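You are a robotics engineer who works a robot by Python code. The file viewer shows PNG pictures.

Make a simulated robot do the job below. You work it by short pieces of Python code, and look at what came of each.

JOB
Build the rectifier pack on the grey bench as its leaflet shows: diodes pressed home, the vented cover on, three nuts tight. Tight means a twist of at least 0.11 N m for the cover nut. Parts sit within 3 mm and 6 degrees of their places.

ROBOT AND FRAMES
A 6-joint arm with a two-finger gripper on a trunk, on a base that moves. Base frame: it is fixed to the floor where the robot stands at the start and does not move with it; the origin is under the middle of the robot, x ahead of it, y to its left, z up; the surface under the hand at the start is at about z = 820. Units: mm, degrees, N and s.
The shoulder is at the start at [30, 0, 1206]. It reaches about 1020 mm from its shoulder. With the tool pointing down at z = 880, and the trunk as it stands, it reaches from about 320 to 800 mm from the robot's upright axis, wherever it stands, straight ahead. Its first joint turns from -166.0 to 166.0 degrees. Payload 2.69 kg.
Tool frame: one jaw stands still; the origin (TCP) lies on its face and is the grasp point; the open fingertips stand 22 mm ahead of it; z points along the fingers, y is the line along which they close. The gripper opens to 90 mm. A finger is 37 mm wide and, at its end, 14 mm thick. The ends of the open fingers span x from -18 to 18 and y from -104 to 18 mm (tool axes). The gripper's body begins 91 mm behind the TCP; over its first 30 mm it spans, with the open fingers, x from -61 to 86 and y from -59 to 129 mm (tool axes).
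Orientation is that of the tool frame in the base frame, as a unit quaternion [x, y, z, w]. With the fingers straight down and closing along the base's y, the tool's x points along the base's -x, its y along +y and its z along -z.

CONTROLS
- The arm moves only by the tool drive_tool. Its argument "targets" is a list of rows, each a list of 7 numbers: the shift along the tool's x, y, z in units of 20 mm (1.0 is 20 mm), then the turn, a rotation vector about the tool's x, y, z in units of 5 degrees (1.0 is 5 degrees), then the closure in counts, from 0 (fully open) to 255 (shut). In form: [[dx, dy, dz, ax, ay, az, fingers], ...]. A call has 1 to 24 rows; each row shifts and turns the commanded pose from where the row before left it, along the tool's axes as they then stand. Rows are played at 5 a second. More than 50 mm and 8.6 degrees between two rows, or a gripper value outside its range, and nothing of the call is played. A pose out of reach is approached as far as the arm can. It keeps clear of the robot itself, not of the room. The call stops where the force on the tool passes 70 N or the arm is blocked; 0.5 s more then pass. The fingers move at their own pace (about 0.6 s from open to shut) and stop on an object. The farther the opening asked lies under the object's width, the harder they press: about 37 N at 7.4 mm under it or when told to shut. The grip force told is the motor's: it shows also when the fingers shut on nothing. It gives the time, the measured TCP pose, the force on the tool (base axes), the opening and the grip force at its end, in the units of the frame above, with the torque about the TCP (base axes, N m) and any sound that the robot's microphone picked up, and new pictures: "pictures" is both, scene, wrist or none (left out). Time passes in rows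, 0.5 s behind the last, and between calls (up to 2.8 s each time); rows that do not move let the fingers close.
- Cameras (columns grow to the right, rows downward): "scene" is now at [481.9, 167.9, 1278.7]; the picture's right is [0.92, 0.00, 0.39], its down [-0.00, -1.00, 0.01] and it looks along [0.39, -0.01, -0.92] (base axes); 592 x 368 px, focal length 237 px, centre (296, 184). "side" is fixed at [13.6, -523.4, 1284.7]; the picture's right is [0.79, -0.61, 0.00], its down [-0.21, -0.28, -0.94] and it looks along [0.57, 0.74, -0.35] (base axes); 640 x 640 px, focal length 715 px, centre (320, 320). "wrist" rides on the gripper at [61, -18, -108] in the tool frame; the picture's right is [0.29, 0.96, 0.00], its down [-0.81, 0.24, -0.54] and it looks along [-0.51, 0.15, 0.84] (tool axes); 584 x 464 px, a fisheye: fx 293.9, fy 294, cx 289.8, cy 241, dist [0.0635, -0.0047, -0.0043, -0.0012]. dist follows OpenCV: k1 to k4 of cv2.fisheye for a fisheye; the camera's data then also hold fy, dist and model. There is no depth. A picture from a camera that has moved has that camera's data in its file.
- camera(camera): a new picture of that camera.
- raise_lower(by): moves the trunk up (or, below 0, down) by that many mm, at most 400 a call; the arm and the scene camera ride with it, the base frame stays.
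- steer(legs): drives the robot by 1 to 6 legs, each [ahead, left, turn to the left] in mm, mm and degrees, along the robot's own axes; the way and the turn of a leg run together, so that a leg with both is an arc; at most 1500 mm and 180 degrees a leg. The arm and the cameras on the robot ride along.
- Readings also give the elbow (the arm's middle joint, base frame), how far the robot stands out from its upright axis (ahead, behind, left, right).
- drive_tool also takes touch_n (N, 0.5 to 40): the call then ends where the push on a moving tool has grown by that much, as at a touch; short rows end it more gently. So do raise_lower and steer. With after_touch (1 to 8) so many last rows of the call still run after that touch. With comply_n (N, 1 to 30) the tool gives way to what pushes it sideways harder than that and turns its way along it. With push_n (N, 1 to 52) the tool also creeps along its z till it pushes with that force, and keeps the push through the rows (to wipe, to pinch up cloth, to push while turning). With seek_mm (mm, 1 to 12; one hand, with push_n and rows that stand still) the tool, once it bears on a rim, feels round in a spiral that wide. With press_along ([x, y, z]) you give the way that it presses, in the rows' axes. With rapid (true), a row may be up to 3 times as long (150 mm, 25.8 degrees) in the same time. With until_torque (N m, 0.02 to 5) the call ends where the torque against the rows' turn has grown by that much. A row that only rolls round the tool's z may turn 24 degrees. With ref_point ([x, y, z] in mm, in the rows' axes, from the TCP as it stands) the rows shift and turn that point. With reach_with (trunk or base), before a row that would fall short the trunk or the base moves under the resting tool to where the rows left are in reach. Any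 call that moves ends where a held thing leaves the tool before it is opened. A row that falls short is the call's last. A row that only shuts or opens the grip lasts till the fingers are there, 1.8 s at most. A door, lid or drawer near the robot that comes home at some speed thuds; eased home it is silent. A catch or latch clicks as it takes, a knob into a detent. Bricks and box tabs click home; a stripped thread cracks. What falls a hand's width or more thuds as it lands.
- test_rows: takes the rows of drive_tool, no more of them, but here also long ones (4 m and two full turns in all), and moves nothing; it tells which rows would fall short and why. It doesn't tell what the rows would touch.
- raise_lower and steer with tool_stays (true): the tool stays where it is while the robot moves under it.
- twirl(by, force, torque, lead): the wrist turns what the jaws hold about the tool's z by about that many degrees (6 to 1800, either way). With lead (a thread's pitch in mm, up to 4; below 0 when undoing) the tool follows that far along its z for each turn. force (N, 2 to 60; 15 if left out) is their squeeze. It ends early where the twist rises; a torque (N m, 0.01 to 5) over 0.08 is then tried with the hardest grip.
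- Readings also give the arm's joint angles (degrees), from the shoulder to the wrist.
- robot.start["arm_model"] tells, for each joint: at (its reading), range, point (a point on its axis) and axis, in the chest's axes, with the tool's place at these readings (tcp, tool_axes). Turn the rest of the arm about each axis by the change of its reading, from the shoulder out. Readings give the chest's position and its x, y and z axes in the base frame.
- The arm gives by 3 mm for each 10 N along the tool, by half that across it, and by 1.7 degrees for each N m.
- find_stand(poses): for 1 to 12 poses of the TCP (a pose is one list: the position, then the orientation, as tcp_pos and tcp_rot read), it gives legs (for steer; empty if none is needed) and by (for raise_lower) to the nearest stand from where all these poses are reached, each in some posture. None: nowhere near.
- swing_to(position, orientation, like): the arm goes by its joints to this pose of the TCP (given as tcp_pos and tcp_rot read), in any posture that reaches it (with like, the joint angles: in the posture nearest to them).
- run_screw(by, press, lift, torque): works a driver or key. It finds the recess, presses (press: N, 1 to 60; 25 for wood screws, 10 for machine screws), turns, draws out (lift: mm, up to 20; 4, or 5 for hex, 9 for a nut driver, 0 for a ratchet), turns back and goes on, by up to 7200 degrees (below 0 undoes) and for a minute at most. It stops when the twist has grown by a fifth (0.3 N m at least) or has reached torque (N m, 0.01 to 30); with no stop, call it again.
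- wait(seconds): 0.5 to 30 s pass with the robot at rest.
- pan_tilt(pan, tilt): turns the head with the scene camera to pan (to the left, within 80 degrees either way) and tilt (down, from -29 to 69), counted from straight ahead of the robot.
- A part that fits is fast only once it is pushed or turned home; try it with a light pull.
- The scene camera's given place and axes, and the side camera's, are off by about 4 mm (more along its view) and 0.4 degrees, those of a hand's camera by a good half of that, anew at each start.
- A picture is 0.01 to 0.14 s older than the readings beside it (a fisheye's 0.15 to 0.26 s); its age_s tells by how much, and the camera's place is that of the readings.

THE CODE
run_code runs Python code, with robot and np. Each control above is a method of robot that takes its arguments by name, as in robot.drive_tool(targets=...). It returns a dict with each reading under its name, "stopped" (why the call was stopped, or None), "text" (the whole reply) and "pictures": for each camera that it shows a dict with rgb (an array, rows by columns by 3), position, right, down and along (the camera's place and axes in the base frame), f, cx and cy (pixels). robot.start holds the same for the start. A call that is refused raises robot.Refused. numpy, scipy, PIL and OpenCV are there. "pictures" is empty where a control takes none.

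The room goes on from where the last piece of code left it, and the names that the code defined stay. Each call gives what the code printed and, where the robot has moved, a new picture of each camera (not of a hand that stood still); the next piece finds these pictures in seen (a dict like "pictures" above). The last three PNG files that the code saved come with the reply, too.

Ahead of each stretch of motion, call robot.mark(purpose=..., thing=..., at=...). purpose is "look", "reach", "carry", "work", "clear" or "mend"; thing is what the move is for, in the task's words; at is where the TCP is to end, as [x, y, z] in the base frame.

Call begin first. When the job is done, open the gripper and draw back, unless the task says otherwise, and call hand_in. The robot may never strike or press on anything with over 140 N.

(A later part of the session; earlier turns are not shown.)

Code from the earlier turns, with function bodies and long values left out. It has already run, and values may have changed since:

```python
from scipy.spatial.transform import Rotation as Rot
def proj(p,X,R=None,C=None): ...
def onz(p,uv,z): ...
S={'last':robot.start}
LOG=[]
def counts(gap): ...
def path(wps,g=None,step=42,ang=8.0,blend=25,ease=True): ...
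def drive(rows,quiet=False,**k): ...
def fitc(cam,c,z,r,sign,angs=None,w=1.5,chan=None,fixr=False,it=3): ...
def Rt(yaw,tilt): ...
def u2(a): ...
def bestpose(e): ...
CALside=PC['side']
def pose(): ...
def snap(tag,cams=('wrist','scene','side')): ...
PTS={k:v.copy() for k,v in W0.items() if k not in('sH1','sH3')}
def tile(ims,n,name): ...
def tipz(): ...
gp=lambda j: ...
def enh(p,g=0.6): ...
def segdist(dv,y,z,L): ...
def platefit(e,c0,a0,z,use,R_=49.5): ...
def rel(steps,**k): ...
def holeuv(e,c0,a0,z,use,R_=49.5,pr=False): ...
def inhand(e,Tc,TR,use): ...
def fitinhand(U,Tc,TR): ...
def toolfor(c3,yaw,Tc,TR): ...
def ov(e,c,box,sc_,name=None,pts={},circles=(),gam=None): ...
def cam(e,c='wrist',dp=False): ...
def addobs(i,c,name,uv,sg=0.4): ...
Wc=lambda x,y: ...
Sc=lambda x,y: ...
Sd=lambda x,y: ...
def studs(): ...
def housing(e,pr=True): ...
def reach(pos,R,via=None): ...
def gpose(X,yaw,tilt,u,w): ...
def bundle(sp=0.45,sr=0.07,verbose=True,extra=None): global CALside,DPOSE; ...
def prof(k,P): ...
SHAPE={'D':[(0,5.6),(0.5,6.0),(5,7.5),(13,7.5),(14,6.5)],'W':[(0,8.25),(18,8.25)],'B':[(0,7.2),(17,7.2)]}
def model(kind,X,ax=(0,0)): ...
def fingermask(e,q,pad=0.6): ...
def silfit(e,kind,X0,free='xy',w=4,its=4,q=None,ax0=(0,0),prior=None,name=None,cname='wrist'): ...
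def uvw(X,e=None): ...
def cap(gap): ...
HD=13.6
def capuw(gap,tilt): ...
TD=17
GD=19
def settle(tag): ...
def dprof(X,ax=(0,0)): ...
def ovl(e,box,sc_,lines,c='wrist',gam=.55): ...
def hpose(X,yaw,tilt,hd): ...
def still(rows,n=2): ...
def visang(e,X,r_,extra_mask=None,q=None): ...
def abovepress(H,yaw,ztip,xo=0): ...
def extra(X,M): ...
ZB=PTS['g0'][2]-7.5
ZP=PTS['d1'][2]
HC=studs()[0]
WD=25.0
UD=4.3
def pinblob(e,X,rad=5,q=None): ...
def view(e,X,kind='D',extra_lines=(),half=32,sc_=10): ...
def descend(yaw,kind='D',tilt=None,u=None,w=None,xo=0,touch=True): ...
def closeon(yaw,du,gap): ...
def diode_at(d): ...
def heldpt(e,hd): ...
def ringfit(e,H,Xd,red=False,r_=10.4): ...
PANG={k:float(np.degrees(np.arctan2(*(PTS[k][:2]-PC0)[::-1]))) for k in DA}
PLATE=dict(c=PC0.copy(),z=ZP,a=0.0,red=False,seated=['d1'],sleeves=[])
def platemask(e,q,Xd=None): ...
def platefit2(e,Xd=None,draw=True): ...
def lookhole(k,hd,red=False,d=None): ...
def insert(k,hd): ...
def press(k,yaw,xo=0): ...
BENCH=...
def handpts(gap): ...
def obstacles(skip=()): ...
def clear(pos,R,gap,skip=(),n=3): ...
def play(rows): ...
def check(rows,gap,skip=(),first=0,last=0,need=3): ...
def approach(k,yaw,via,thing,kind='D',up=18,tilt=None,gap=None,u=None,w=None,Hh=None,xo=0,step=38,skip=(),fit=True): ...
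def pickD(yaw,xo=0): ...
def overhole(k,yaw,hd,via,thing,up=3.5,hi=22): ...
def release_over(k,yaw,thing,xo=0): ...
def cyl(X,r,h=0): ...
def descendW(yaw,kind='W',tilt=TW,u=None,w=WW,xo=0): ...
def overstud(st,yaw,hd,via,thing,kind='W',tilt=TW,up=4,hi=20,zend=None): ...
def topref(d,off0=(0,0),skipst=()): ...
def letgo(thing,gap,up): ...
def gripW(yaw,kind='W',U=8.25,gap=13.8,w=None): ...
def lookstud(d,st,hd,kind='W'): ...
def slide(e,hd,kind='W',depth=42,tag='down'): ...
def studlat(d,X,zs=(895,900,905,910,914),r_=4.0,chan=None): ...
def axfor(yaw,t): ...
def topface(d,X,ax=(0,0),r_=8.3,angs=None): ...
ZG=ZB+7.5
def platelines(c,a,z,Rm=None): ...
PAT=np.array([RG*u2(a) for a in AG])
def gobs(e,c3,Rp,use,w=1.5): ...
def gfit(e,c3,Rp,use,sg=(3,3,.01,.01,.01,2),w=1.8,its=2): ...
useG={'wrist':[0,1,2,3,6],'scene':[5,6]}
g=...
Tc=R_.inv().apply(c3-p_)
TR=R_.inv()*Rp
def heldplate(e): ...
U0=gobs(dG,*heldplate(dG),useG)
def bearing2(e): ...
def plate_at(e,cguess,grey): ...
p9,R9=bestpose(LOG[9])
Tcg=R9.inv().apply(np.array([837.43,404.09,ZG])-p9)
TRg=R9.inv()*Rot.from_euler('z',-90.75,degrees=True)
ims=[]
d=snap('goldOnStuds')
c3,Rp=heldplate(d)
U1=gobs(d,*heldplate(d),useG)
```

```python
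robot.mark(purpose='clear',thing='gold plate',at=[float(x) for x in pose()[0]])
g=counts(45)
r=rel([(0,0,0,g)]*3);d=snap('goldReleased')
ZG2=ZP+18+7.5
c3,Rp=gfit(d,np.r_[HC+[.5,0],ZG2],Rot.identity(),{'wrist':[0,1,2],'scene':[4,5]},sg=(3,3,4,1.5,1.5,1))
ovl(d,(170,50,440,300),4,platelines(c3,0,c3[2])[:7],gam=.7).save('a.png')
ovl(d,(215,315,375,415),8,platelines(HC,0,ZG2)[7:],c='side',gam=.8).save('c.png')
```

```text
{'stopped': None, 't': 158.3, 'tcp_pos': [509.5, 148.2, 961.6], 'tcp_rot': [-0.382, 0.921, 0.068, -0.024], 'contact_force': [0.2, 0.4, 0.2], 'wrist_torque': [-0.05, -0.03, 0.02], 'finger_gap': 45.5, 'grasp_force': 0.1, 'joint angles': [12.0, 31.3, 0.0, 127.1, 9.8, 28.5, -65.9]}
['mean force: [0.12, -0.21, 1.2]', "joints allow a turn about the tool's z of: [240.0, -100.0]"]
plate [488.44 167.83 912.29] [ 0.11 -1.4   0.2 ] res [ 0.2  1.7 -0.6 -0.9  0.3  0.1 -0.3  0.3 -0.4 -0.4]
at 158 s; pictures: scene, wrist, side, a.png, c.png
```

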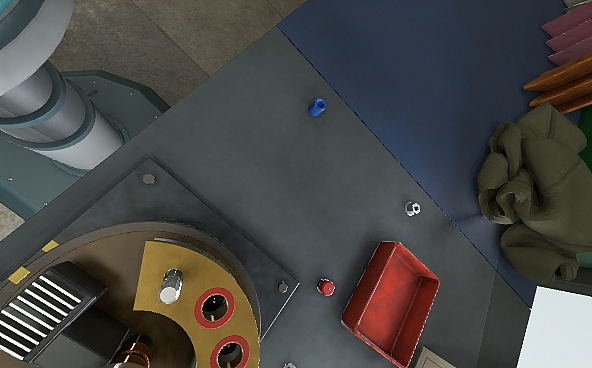

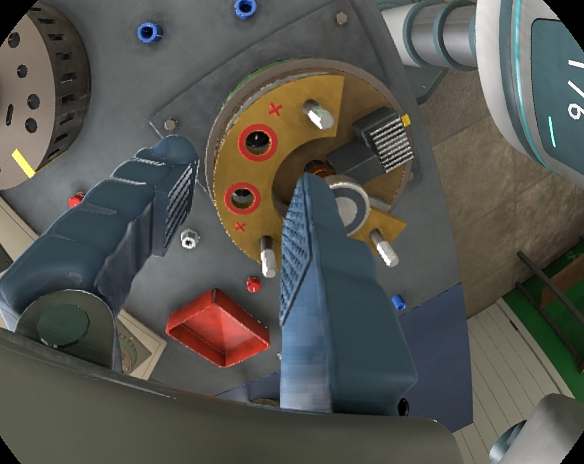

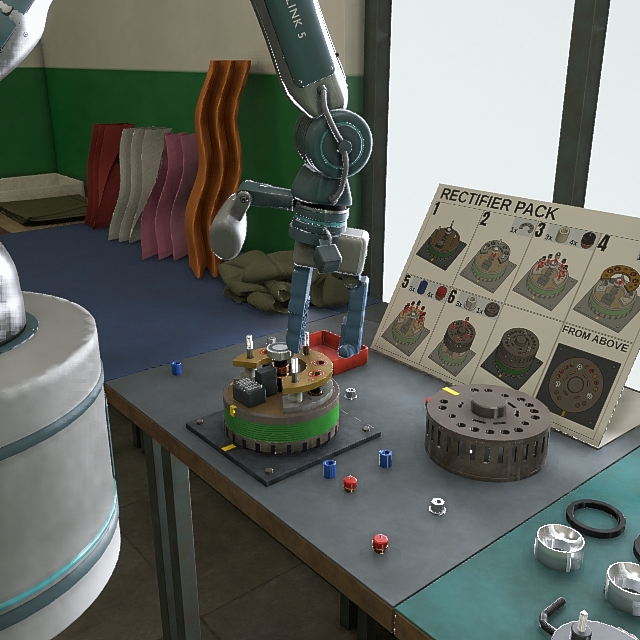

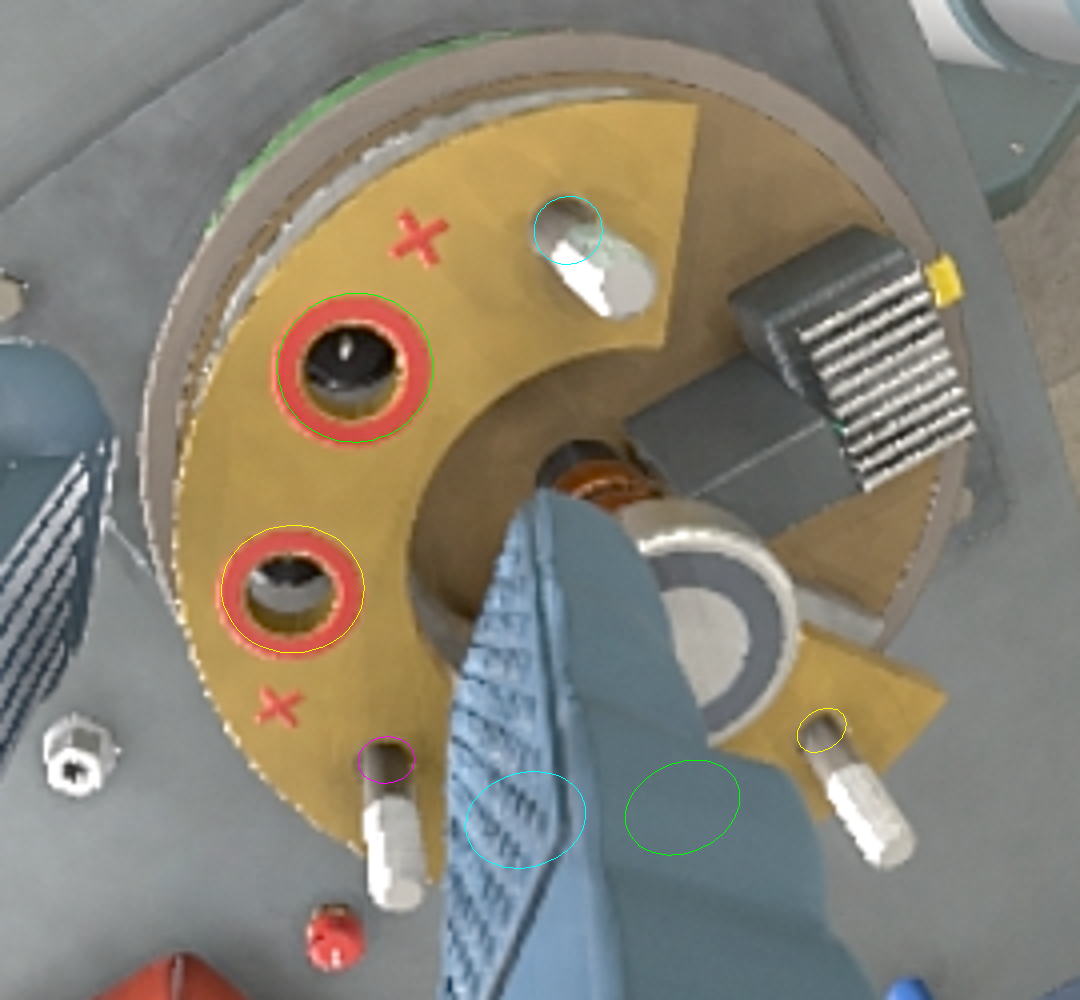

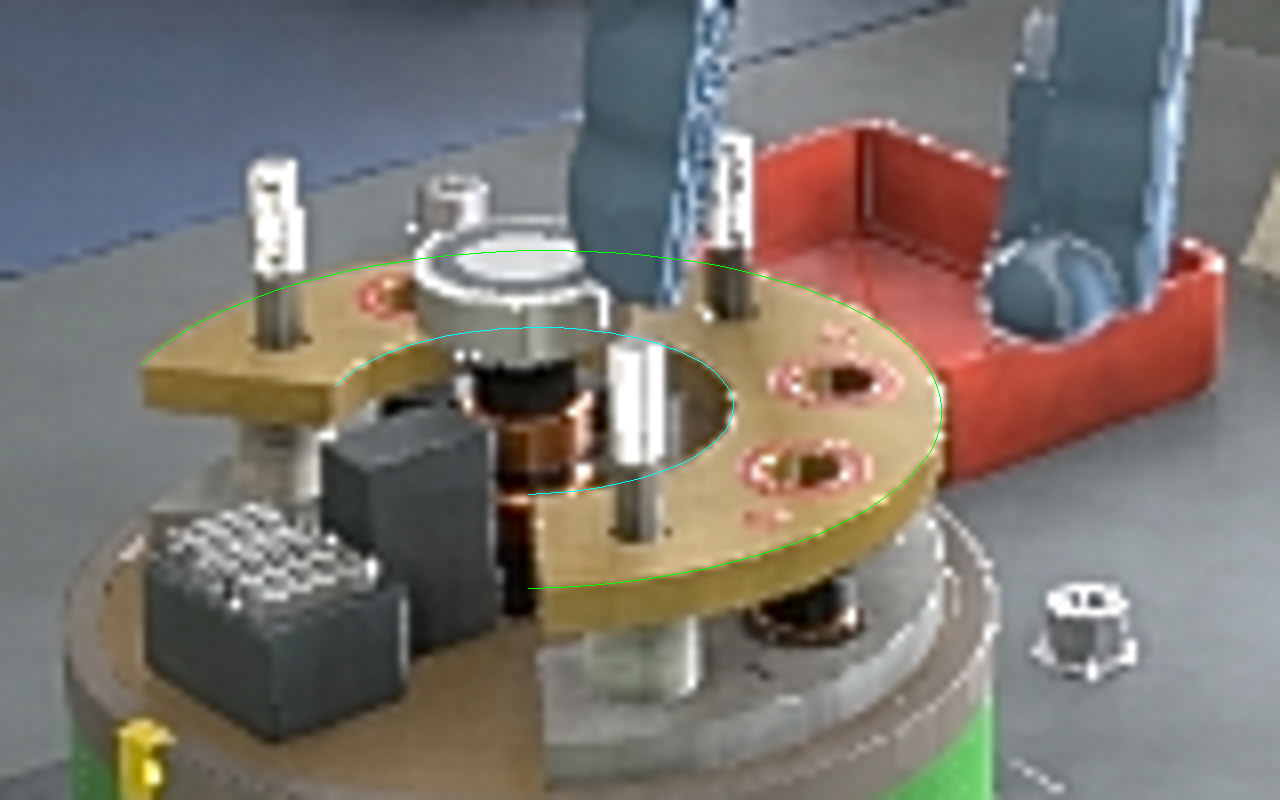

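```python
bw,bs=bearing2(d);print(bw,bs)
PLATE.update(c=HC.copy(),z=ZG2,a=0.0,red=True,seated=[]);PANG.update(d1=-66.1,d2=-26.1,d4=44.9,d5=77.0)
for k in ('d1','d2','d4','d5','spSL','spSF','spSR'):S['more'].pop(k,None)
for j,a in enumerate(np.arange(-113,118,10)):S['more'][f'gp{j}']=(HC+49.5*u2(a)[:2],16.5,879,ZG2)
Hs=platefit2(d);print(Hs)
for k in ('R1','R2','R3','R4'):
    print(k,[(y_,*clear(*hpose(np.r_[PTS[k][:2],ZB],y_,TD,(0,UD+.8,WD)),GD,[k],1)[0]) for y_ in range(0,181,15)])
for k in PANG:
    H=np.r_[HC,ZG2]+50*u2(PANG[k]);sk=[f'gp{j}' for j in range(30)]
    print(k,[(y_,clear(*hpose(H+[0,0,HD-1],y_,TD,(0,4.55,11.6)),17.5,sk,1)[0][0],clear(*abovepress(H,y_,H[2]+13),17.5,sk,1)[0][0]) for y_ in range(int(PANG[k])+50,int(PANG[k])+131,10)])
```

```text
[488.72 168.76] [489.53 170.92]
plate [0.39 0.65] yaw 0.1 {'d1': 60, 'd2': 60, 'd4': 0, 'd5': 0} res 0.1
{'d1': array([509.04, 122.58, 912.23]), 'd2': array([533.64, 146.34, 912.23]), 'd4': array([524.05, 203.62, 912.23]), 'd5': array([499.86, 217.  , 912.23])}
R1 [(0, 68.7, 'N1'), (15, 64.1, 'N1'), (30, 58.7, 'N1'), (45, 53.1, 'N1'), (60, 41.0, 'N1'), (75, 33.8, 'N1'), (90, 34.2, 'N1'), (105, 33.9, 'N1'), (120, 34.2, 'N1'), (135, 42.0, 'N1'), (150, 43.5, 'R2'), (165, 42.9, 'R2'), (180, 44.6, 'R2')]
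R2 [(0, 2.6, 'SR'), (15, 0.3, 'SR'), (30, -1.0, 'SR'), (45, 2.7, 'B1'), (60, 8.6, 'B1'), (75, 12.4, 'B1'), (90, 10.7, 'B2'), (105, 9.7, 'B1'), (120, 3.9, 'B1'), (135, -1.2, 'B1'), (150, -3.6, 'B1'), (165, -6.3, 'B1'), (180, -6.5, 'B1')]
R3 [(0, -15.7, 'cover'), (15, -13.5, 'cover'), (30, -3.4, 'cover'), (45, 13.9, 'cover'), (60, 21.9, 'cover'), (75, 27.4, 'cover'), (90, 28.4, 'cover'), (105, 22.5, 'cover'), (120, 18.6, 'cover'), (135, 17.3, 'cover'), (150, 18.8, 'cover'), (165, 22.3, 'cover'), (180, 20.0, 'cover')]
R4 [(0, 7.9, 'gp16'), (15, 5.9, 'tray11'), (30, 0.5, 'tray11'), (45, -3.1, 'tray11'), (60, -13.0, 'tray11'), (75, -13.3, 'tray11'), (90, -12.5, 'tray11'), (105, -14.7, 'tray11'), (120, -10.3, 'tray8'), (135, -12.2, 'tray8'), (150, -4.5, 'tray8'), (165, -1.1, 'tray5'), (180, 2.0, 'SF')]
d1 [(-16, -1.1, 12.4), (-6, -1.0, 12.0), (4, -0.2, 12.4), (14, -0.2, 11.9), (24, -0.2, 10.4), (34, -0.2, 9.4), (44, -0.3, 9.9), (54, -1.0, 11.7), (64, -1.1, 13.3)]
d2 [(24, -1.1, 13.3), (34, -1.0, 11.6), (44, -0.2, 9.8), (54, -0.2, 9.4), (64, -0.2, 10.4), (74, -0.2, 11.9), (84, -0.3, 12.3), (94, -1.0, 12.0), (104, -1.1, 12.4)]
d4 [(94, -1.1, 7.3), (104, -1.0, 6.2), (114, -0.2, 6.5), (124, -0.2, 6.4), (134, -0.2, 5.6), (144, -0.2, 4.0), (154, -0.2, 3.7), (164, -1.7, 5.4), (174, -2.6, 8.2)]
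d5 [(127, -2.3, 8.5), (137, -2.0, 5.6), (147, -0.2, 3.8), (157, -0.2, 3.9), (167, -0.2, 5.4), (177, -0.2, 6.4), (187, -0.2, 6.5), (197, -1.0, 6.2), (207, -1.1, 7.2)]
at 158 s; pictures: none, as the robot has not moved
```

```python
def clear2(pos,R,gap,ign=(),skip=()):
    return [c for c in clear(pos,R,gap,skip,60) if not any(c[1].startswith(i) for i in ign)][:3]
for y_ in range(-15,31,5):print(y_,clear(*hpose(np.r_[PTS['R4'][:2],ZB],y_,TD,(0,UD+.8,WD)),GD,['R4'],3))
for k,y_ in(('d1',14),('d1',23),('d2',66),('d4',130),('d5',165)):
    H=np.r_[HC,ZG2]+50*u2(PANG[k]);print(k,y_,clear2(*hpose(H+[0,0,HD-1],y_,TD,(0,4.55,11.6)),17.5,['gp']))
eG=[e_ for e_ in LOG if e_['tag']=='preGold'][0]
L=[cyl(np.r_[v_[0],ZB+25],24) for k,v_ in S['more'].items() if k.startswith('tray')]
tile([ovl(d,(140,210,320,390),4,L),ovl(d,(290,210,470,390),4,L,c='scene')],2,'a.png')
```

```text
-15 [(5.9, 'tray8'), (12.0, 'tray11'), (13.1, 'gp14')]
-10 [(7.7, 'tray8'), (9.0, 'gp18'), (10.2, 'gp19')]
-5 [(7.9, 'gp17'), (7.9, 'gp18'), (9.1, 'gp16')]
0 [(7.9, 'gp16'), (7.9, 'gp17'), (7.9, 'gp18')]
5 [(7.9, 'gp15'), (7.9, 'gp16'), (7.9, 'gp17')]
10 [(7.7, 'tray11'), (7.9, 'gp14'), (7.9, 'gp15')]
15 [(5.9, 'tray11'), (7.9, 'gp14'), (7.9, 'gp15')]
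20 [(4.0, 'tray11'), (7.9, 'gp14'), (8.0, 'gp13')]
25 [(2.2, 'tray11'), (9.5, 'gp13'), (10.6, 'gp14')]
30 [(0.5, 'tray11'), (13.4, 'tray8'), (14.1, 'gp13')]
d1 14 [(9.1, 'bearing'), (11.9, 'SR'), (14.5, 'shaft')]
d1 23 [(9.8, 'bearing'), (10.6, 'SR'), (15.3, 'shaft')]
d2 66 [(9.8, 'bearing'), (10.8, 'SF'), (15.3, 'shaft')]
d4 130 [(6.0, 'SF'), (9.6, 'bearing'), (15.1, 'shaft')]
d5 165 [(5.1, 'SL'), (9.8, 'bearing'), (15.3, 'shaft')]
at 158 s; pictures: a.png
```

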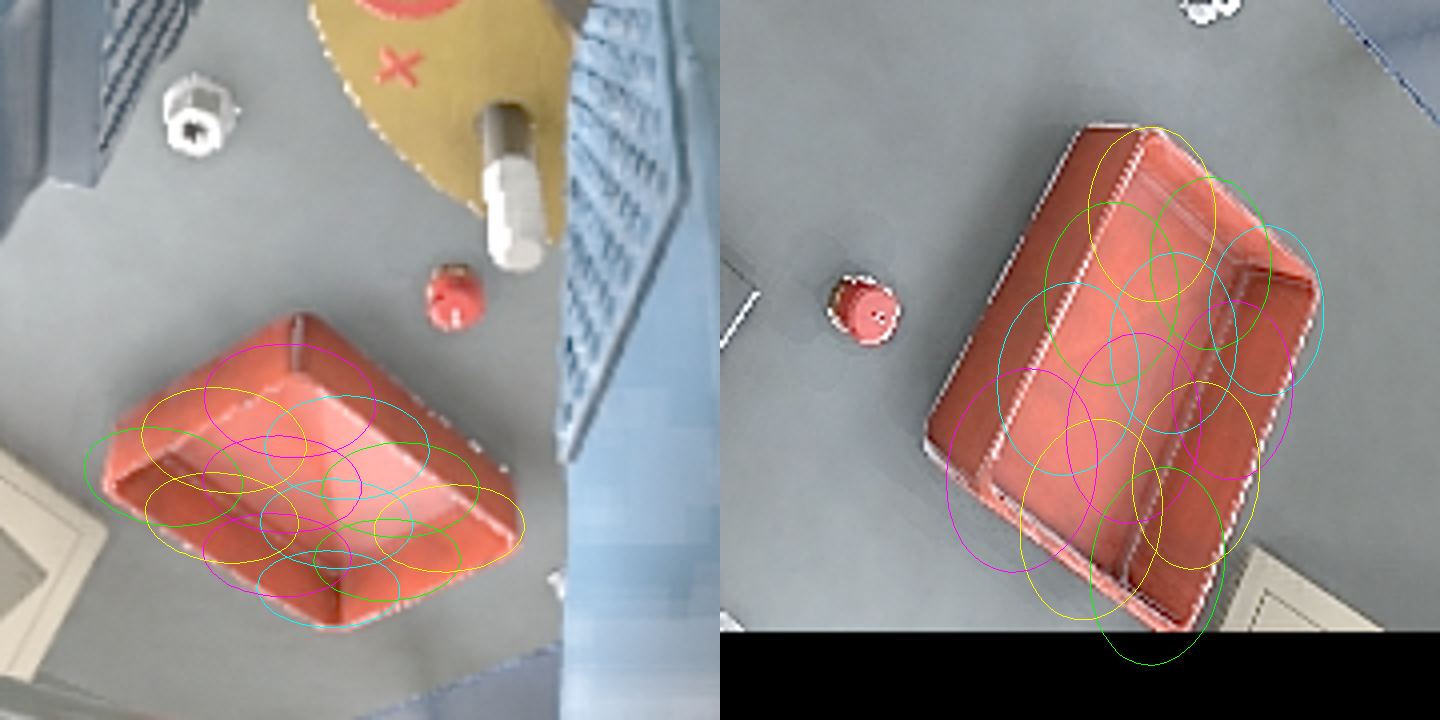

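```python
p,R=pose();yaw=12
pg,Rg=hpose(np.r_[PTS['R4'][:2],ZB],yaw,TD,(0,UD+.8,WD))
via=[(p+[2,0,28],R),(np.array([575,245,985.]),Rt(22,15)),(pg+[0,4,105],Rg)]
rows=still(path(via+[(pg+[0,0,46],Rg),(pg+[0,0,18],Rg)],counts(GD),step=38,blend=22))
print([clear(*x,GD if j>1 else 45,['R4'],1)[0] for j,x in enumerate(play(rows))]);check(rows,GD,['R4'],first=1)
robot.mark(purpose='reach',thing='red diode',at=[float(x) for x in pg])
r=drive(rows,quiet=True);print(r['stopped']);d=snap('preR4')
v=silfit(d,'D',np.r_[PTS['R4'][:2],ZB+HD]);print('offset from plan',uvw(v)-[0,UD+.8,WD+18-HD]);S['v']=v[:3]
tile([S['im'],view(d,S['v'])],2,'a.png');ov(d,'side',(240,270,420,420),6,'b.png',gam=.8)
```

```text
[(20.3, 'bearing'), (21.2, 'SF'), (22.5, 'SF'), (36.4, 'SF'), (54.8, 'gp15'), (62.3, 'gp15'), (41.0, 'tray11'), (10.6, 'tray11'), (7.0, 'tray11'), (7.0, 'tray11'), (7.0, 'tray11')]
rows 11 least clearance (7.0, 'tray11', 8) every row is in reach
None
fit [605.35 277.88 830.88   0.     0.  ] n 44 med 0.28
offset from plan [-2.05 -1.24  0.11]
at 161 s; pictures: scene, wrist, side, a.png, b.png
```

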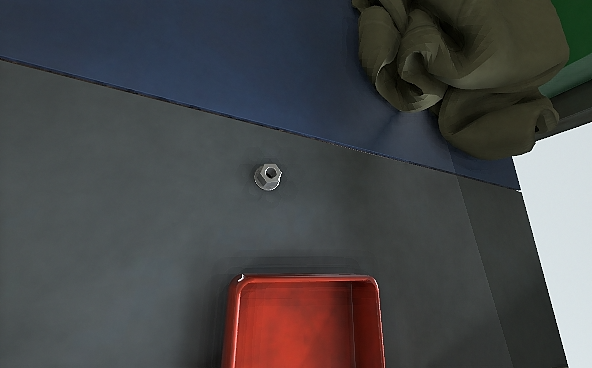

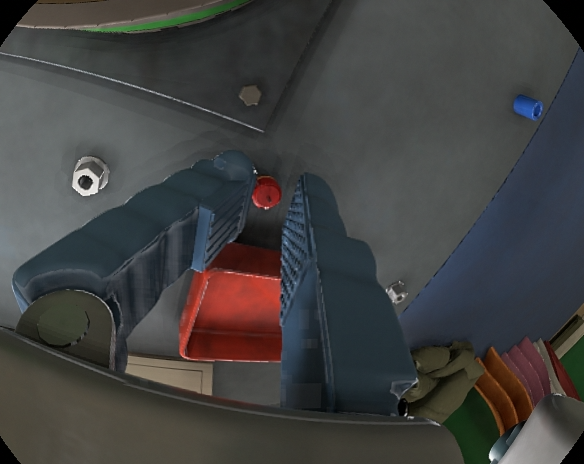

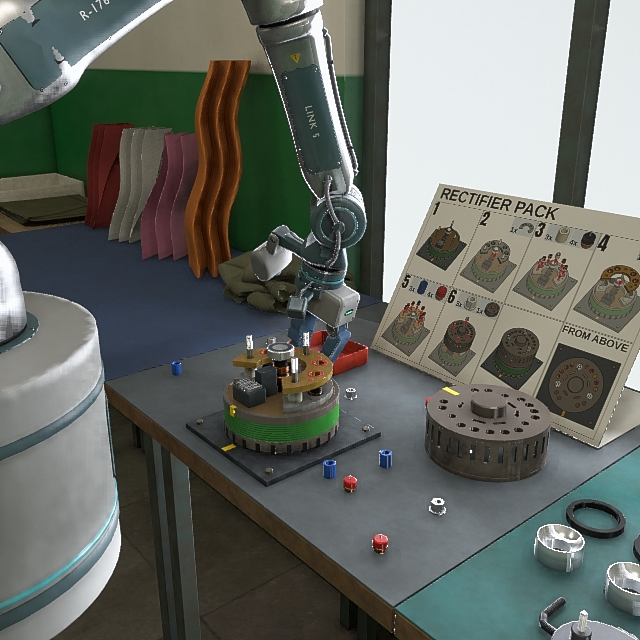

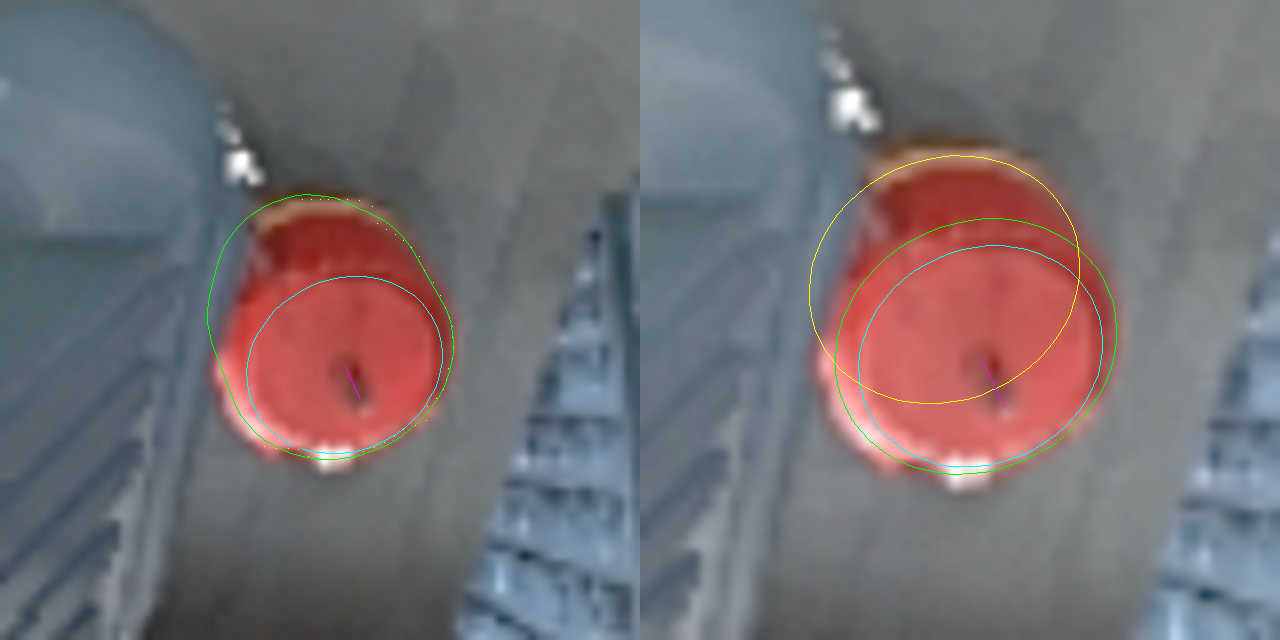

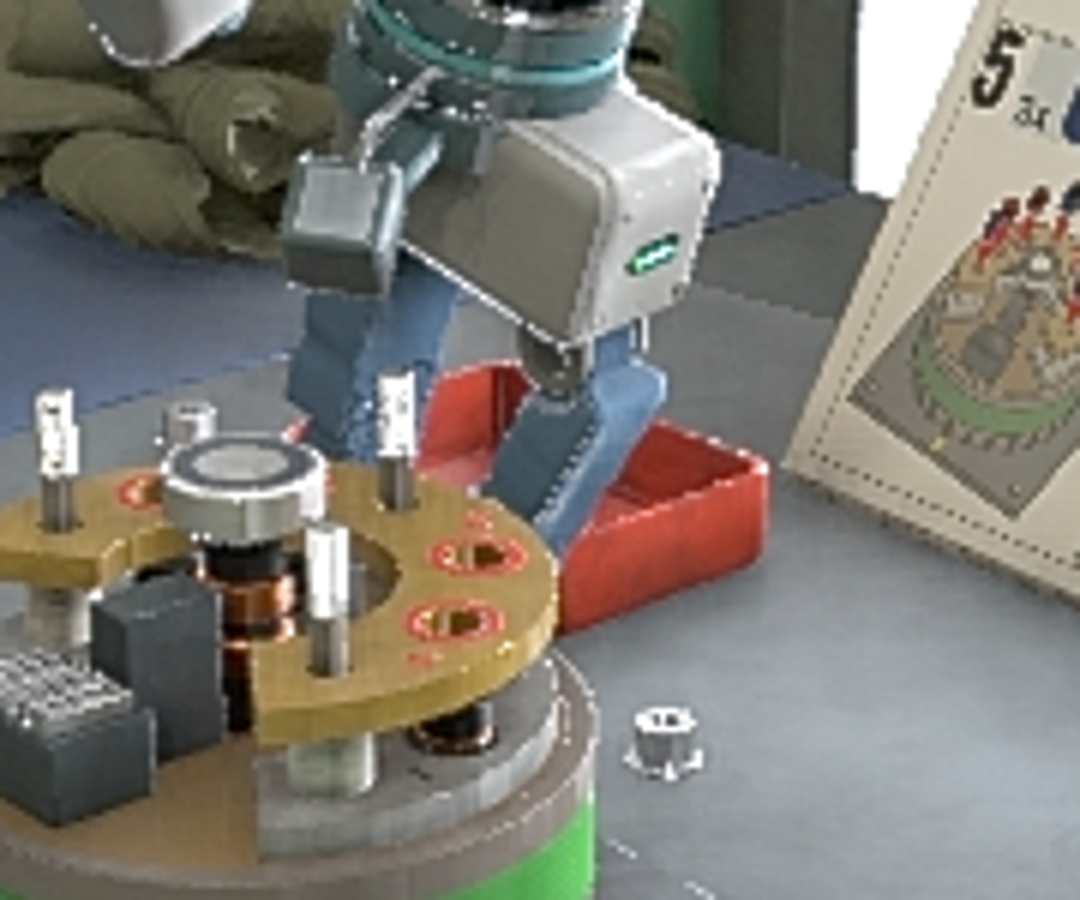

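```python
d,hd=pickD(yaw);print(hd)
```

```text
stopped in row 8: th [-1.0, -0.2, 1.8] [0.0, 0.01, 0.01] dz 0.11946561295178526
fit [605.13 276.86 830.88   0.     0.  ] n 48 med 0.21
before closing [ 1.65  5.73 11.59]
gap 14.4 grip 12.3 [-0.5, 0.2, -0.1] None
fit [604.56 276.59 830.59   0.     0.  ] n 35 med 0.52
in hand [ 1.89  4.18 11.6 ]
[ 1.77  4.37 11.6 ]
at 164 s; pictures: scene, wrist, side, a.png
```

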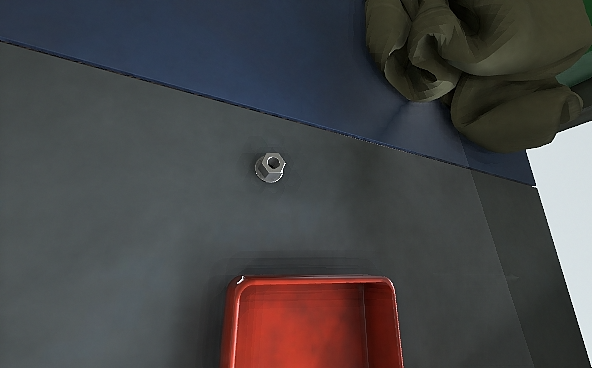

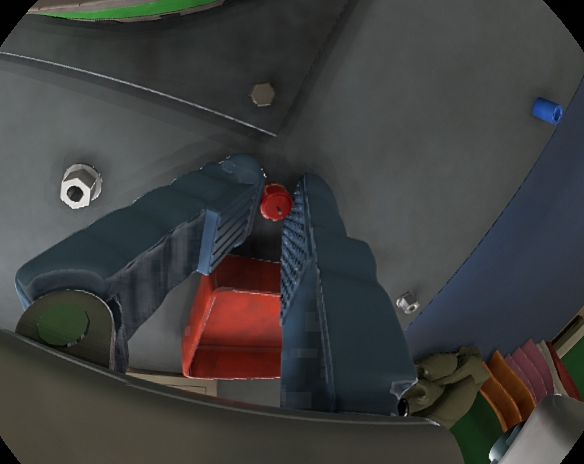

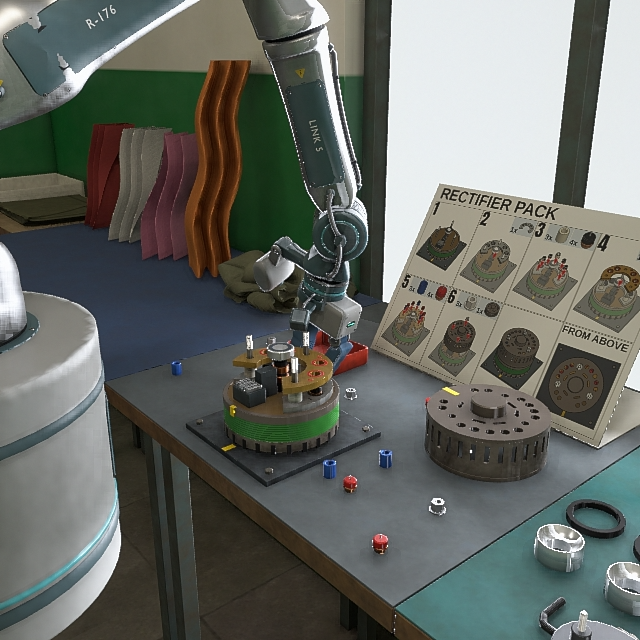

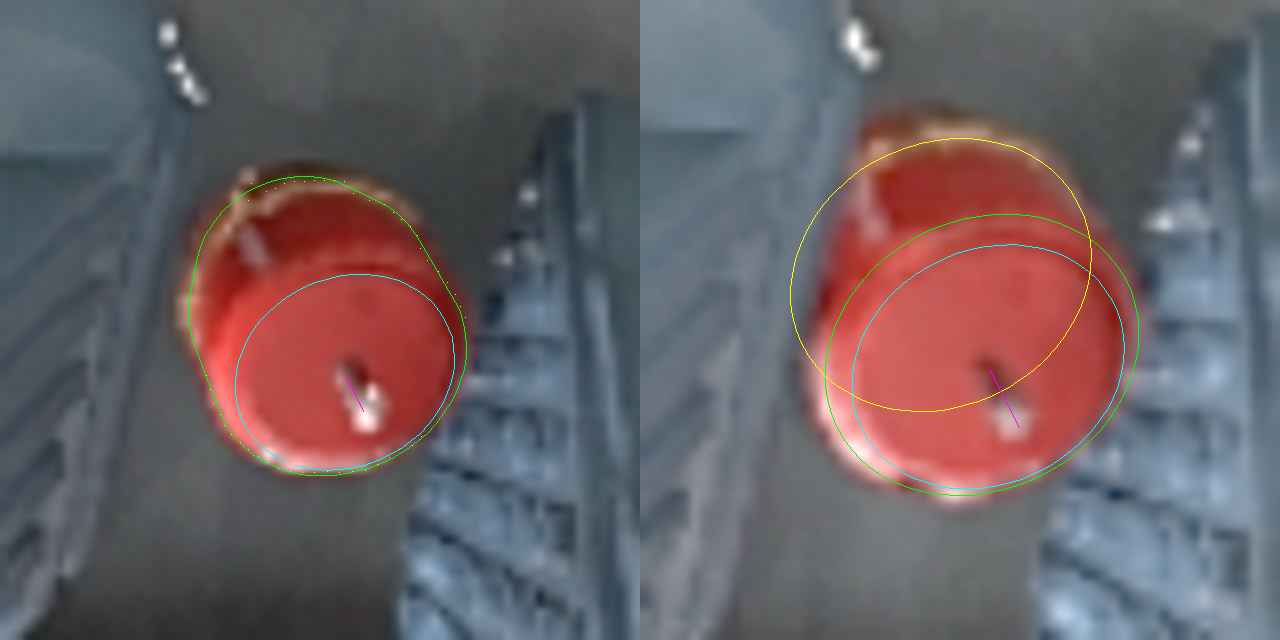

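```python
SHAPE['D']=[(0,5.8),(0.5,6.3),(5,7.65),(12.6,7.7),(13.6,6.7)]
v=silfit(d,'D',heldpt(d,hd),w=1.6,prior=[.7,.7,1,1,1])[:3];print(uvw(v),uvw(pinblob(d,heldpt(d,hd),rad=4)[0]))
hd=np.array([1.85,4.55,11.6]);del BENCH['R4']
p,R=pose();yaw=20
d=overhole('d1',yaw,hd,lambda pg,Rg:[(p+[0,0,60],R),(np.array([596,262,978.]),R),(np.array([520,135,982.]),Rg)],'red diode',hi=26)
S['im'].save('a.png')
```

```text
fit [604.53 276.01 830.59   0.     0.  ] n 32 med 0.31
[ 2.05  4.75 11.6 ] [ 2.2   4.99 11.6 ]
rows 13 least clearance (4.1, 'tray11', 0) every row is in reach
None 14.4 [19.9, 36.2, 0.0, 124.1, 24.3, 33.0, -62.0]
fit [508.55 121.33 930.25   0.     0.  ] n 32 med 0.31
in hand: outline [ 1.92  4.5  11.6 ] pin [ 2.18  5.17 11.6 ]
plate [ 0.14 -0.18] yaw -0.04 {'d1': 16, 'd2': 33, 'd4': 0, 'd5': 19} res 0.09
hole - diode [0.08 0.38] height 4.418739838190845
at 167 s; pictures: scene, wrist, side, a.png
```

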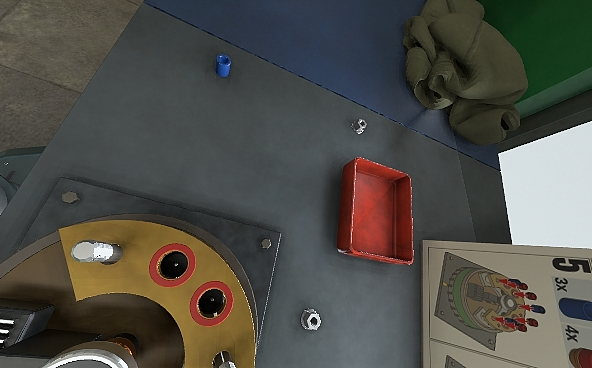

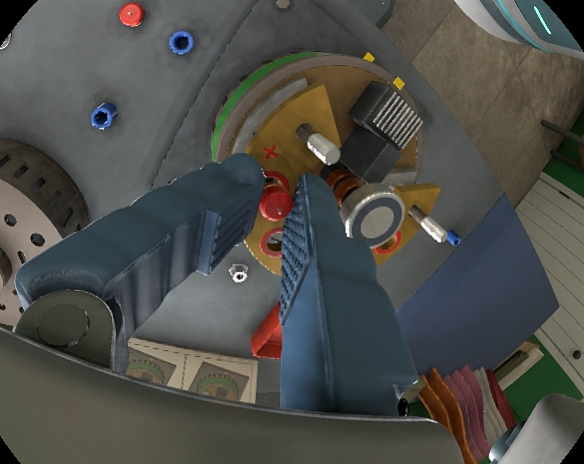

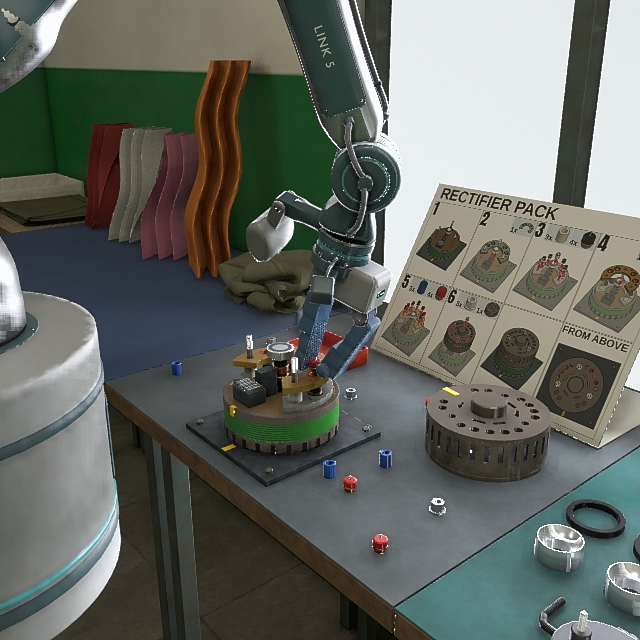

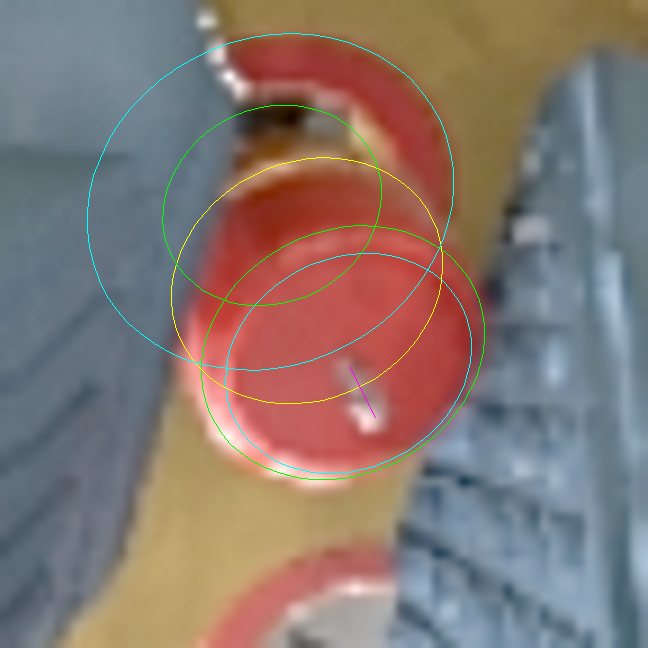

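```python
S['Xd']=S['Xd']+0.25*u2(yaw-90)
d=insert('d1',hd);im=S['im']
u=proj(CALside,S['H']+[0,0,8])[0].astype(int)
tile([im,ov(d,'side',(u[0]-27,u[1]-30,u[0]+27,u[1]+24),12,gam=.7)],2,'a.png')
```

```text
stopped in row 6:  [1.6, -0.1, 1.1] 14.4
fit [508.31 121.11 926.99   0.     0.  ] n 32 med 0.33
in hand: outline [ 1.93  4.58 11.6 ] pin [ 2.39  5.29 11.6 ]
plate [0.06 0.23] yaw -0.42 {'d1': 16, 'd2': 30, 'd4': 0, 'd5': 19} res 0.22
hole - diode [-0.05  0.83] height 1.163909575592129
went down 3.254830262598716
at 169 s; pictures: scene, wrist, side, a.png
```

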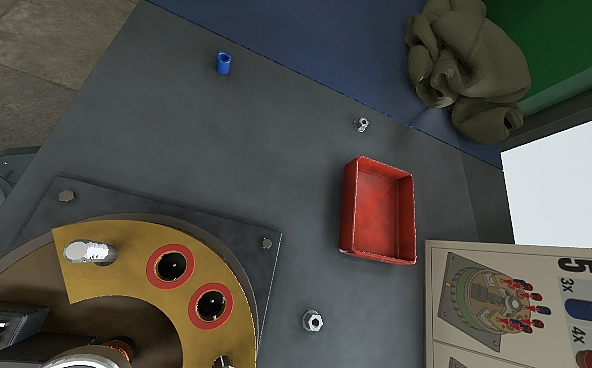

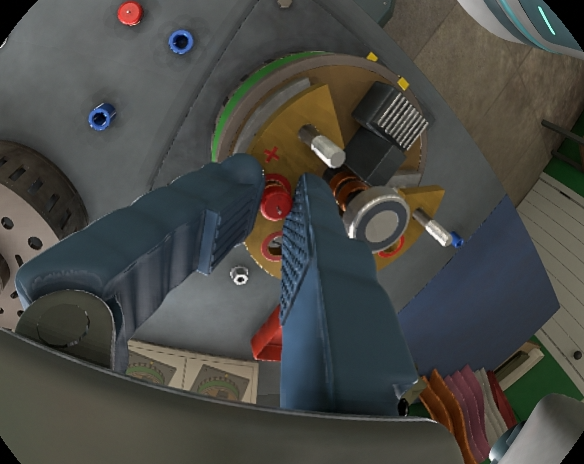

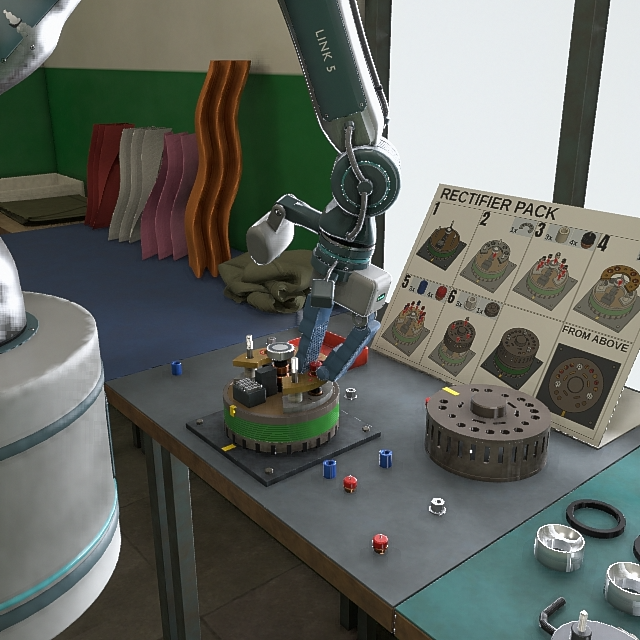

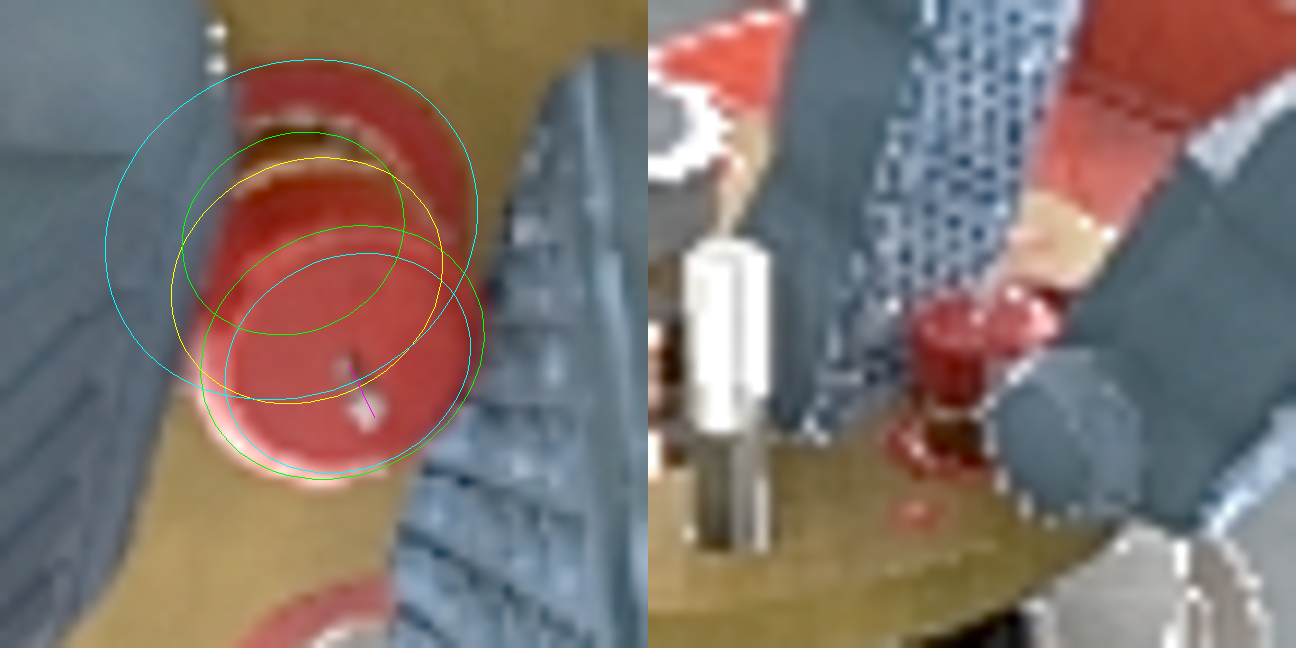

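```python
def localring(e,H,angs,ch):
    q=cam(e);f=fitc(q,H,H[2],10.4,1,angs,w=1.3,chan=ch,fixr=True);return f
for e_ in LOG[-2:]:
    H=np.r_[HC,ZG2]+50*u2(PANG['d1']);q=cam(e_)
    f=localring(e_,H,np.arange(120,215,3),[-1,1.6,0]);X0=heldpt(e_,[2.0,4.85,11.6])
    c3_,Rp_=gfit(e_,np.r_[HC,ZG2],Rot.identity(),{'scene':[4,5]},sg=(3,3,.01,.01,.01,.3))
    f2=fitc(q,H+[0,0,0],ZG2,10.4,1,None,w=1.2) 
    print('ring-diode',f[0]-X0[:2],round(f[2],2),f[3],'scene',(c3_+Rp_.apply(PAT[1]))[:2]-X0[:2],'bearing',topref(e_)+PTS['BR'][:2]+50*u2(PANG['d1'])[:2]-X0[:2],e_['p'],bestpose(e_)[0])
e1=LOG[21];H1=PTS['d1']
def norm(e):
    u=proj(cam(e),heldpt(e,[2,4.6,16]))[0].astype(int);return ov(e,'wrist',(u[0]-30,u[1]-36,u[0]+30,u[1]+24),10,gam=.6)
ims=[norm(e_) for e_ in LOG if e_['tag'] in('inD1','overd2','overd4','overd5','overd1')]
print([e_['tag'] for e_ in LOG if e_['tag'] in('inD1','overd2','overd4','overd5','overd1')])
tile([ims[0],ims[2],ims[-2],ims[-1]],2,'a.png')
```

```text
plate [488.03 167.65 912.23] [-0.    0.    0.01] res [-0.   0.1  0.  -0.1]
bearing [ 0.19 -0.19] 14.59 0.13 72
bearing [ 0.11 -0.19] 9.49 0.09 72
ring-diode [0.15 0.76] 0.05 32 scene [-0.36  1.1 ] bearing [0.04 0.75] [509.2 126.5 941.6] [508.8  126.21 941.85]
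plate [487.42 166.82 912.23] [ 0. -0.  0.] res [-0.2 -0.2  0.2  0.2]
bearing [-0.18  0.62] 14.85 0.14 72
bearing [-0.38  0.63] 9.56 0.11 72
ring-diode [0.14 0.66] 0.05 32 scene [-0.72  0.4 ] bearing [-0.13  1.69] [508.2 126.3 938.5] [508.55 126.08 938.59]
['inD1', 'overd2', 'overd2', 'overd4', 'overd4', 'overd4', 'overd5', 'overd5', 'overd1', 'overd1']
at 169 s; pictures: a.png
```

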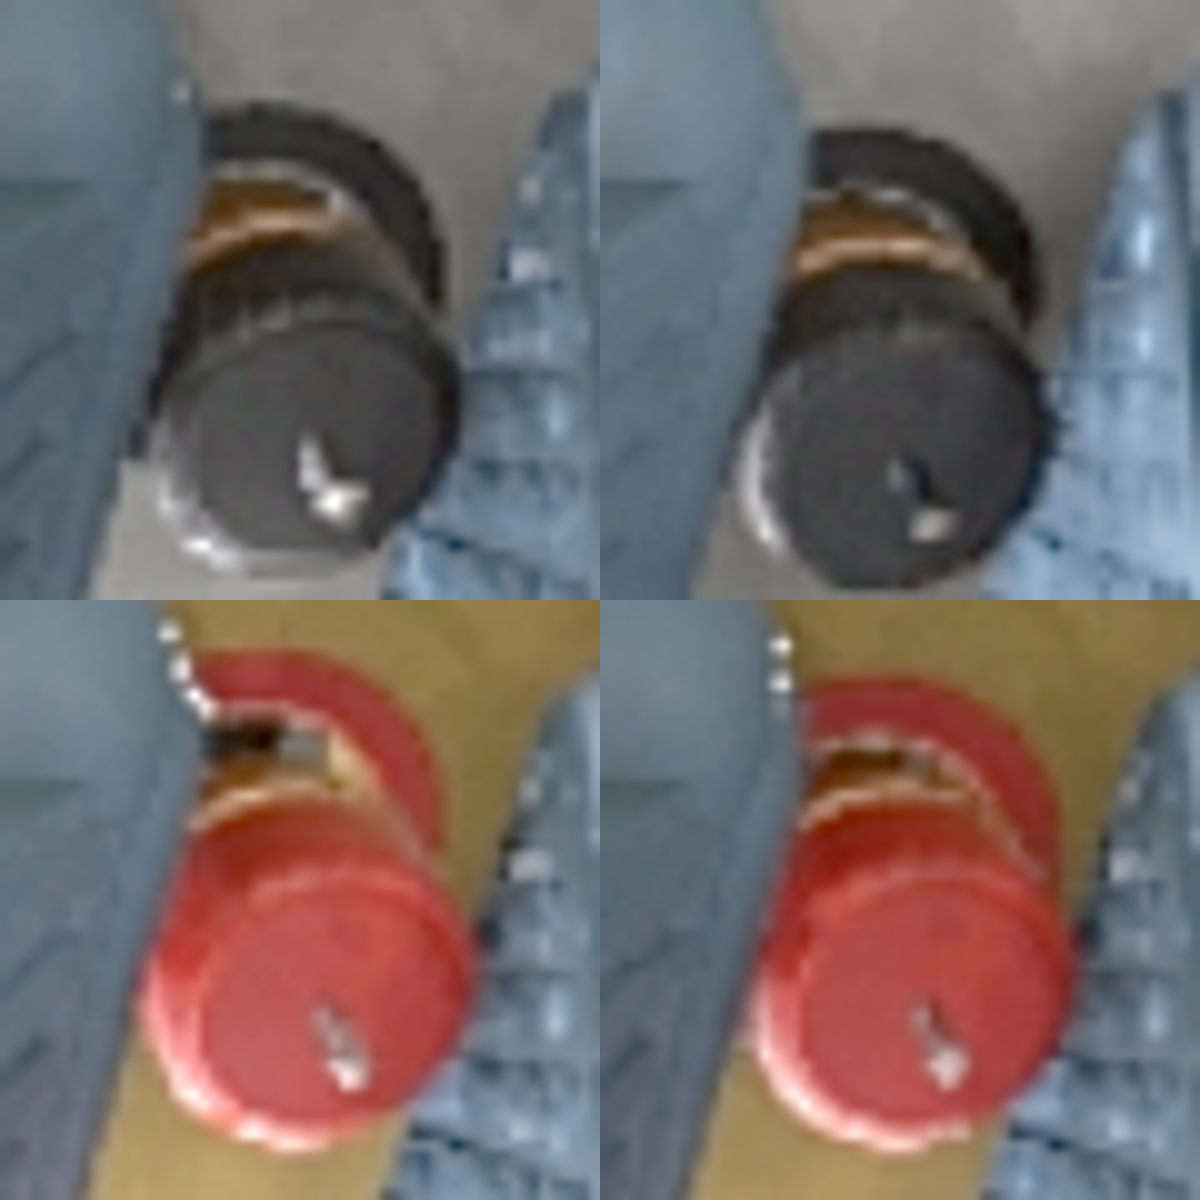

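```python
d=release_over('d1',yaw,'red diode')
```

```text
plate [ 0.25 -0.84] yaw -0.05 {'d1': 30, 'd2': 0, 'd4': 9, 'd5': 46} res 0.15
hole in hand frame [ 0.9  -3.05 47.74] [13.1, 29.8, 0.0, 130.5, -0.2, 19.7, -32.9] None
at 171 s; pictures: scene, wrist, side, a.png
```

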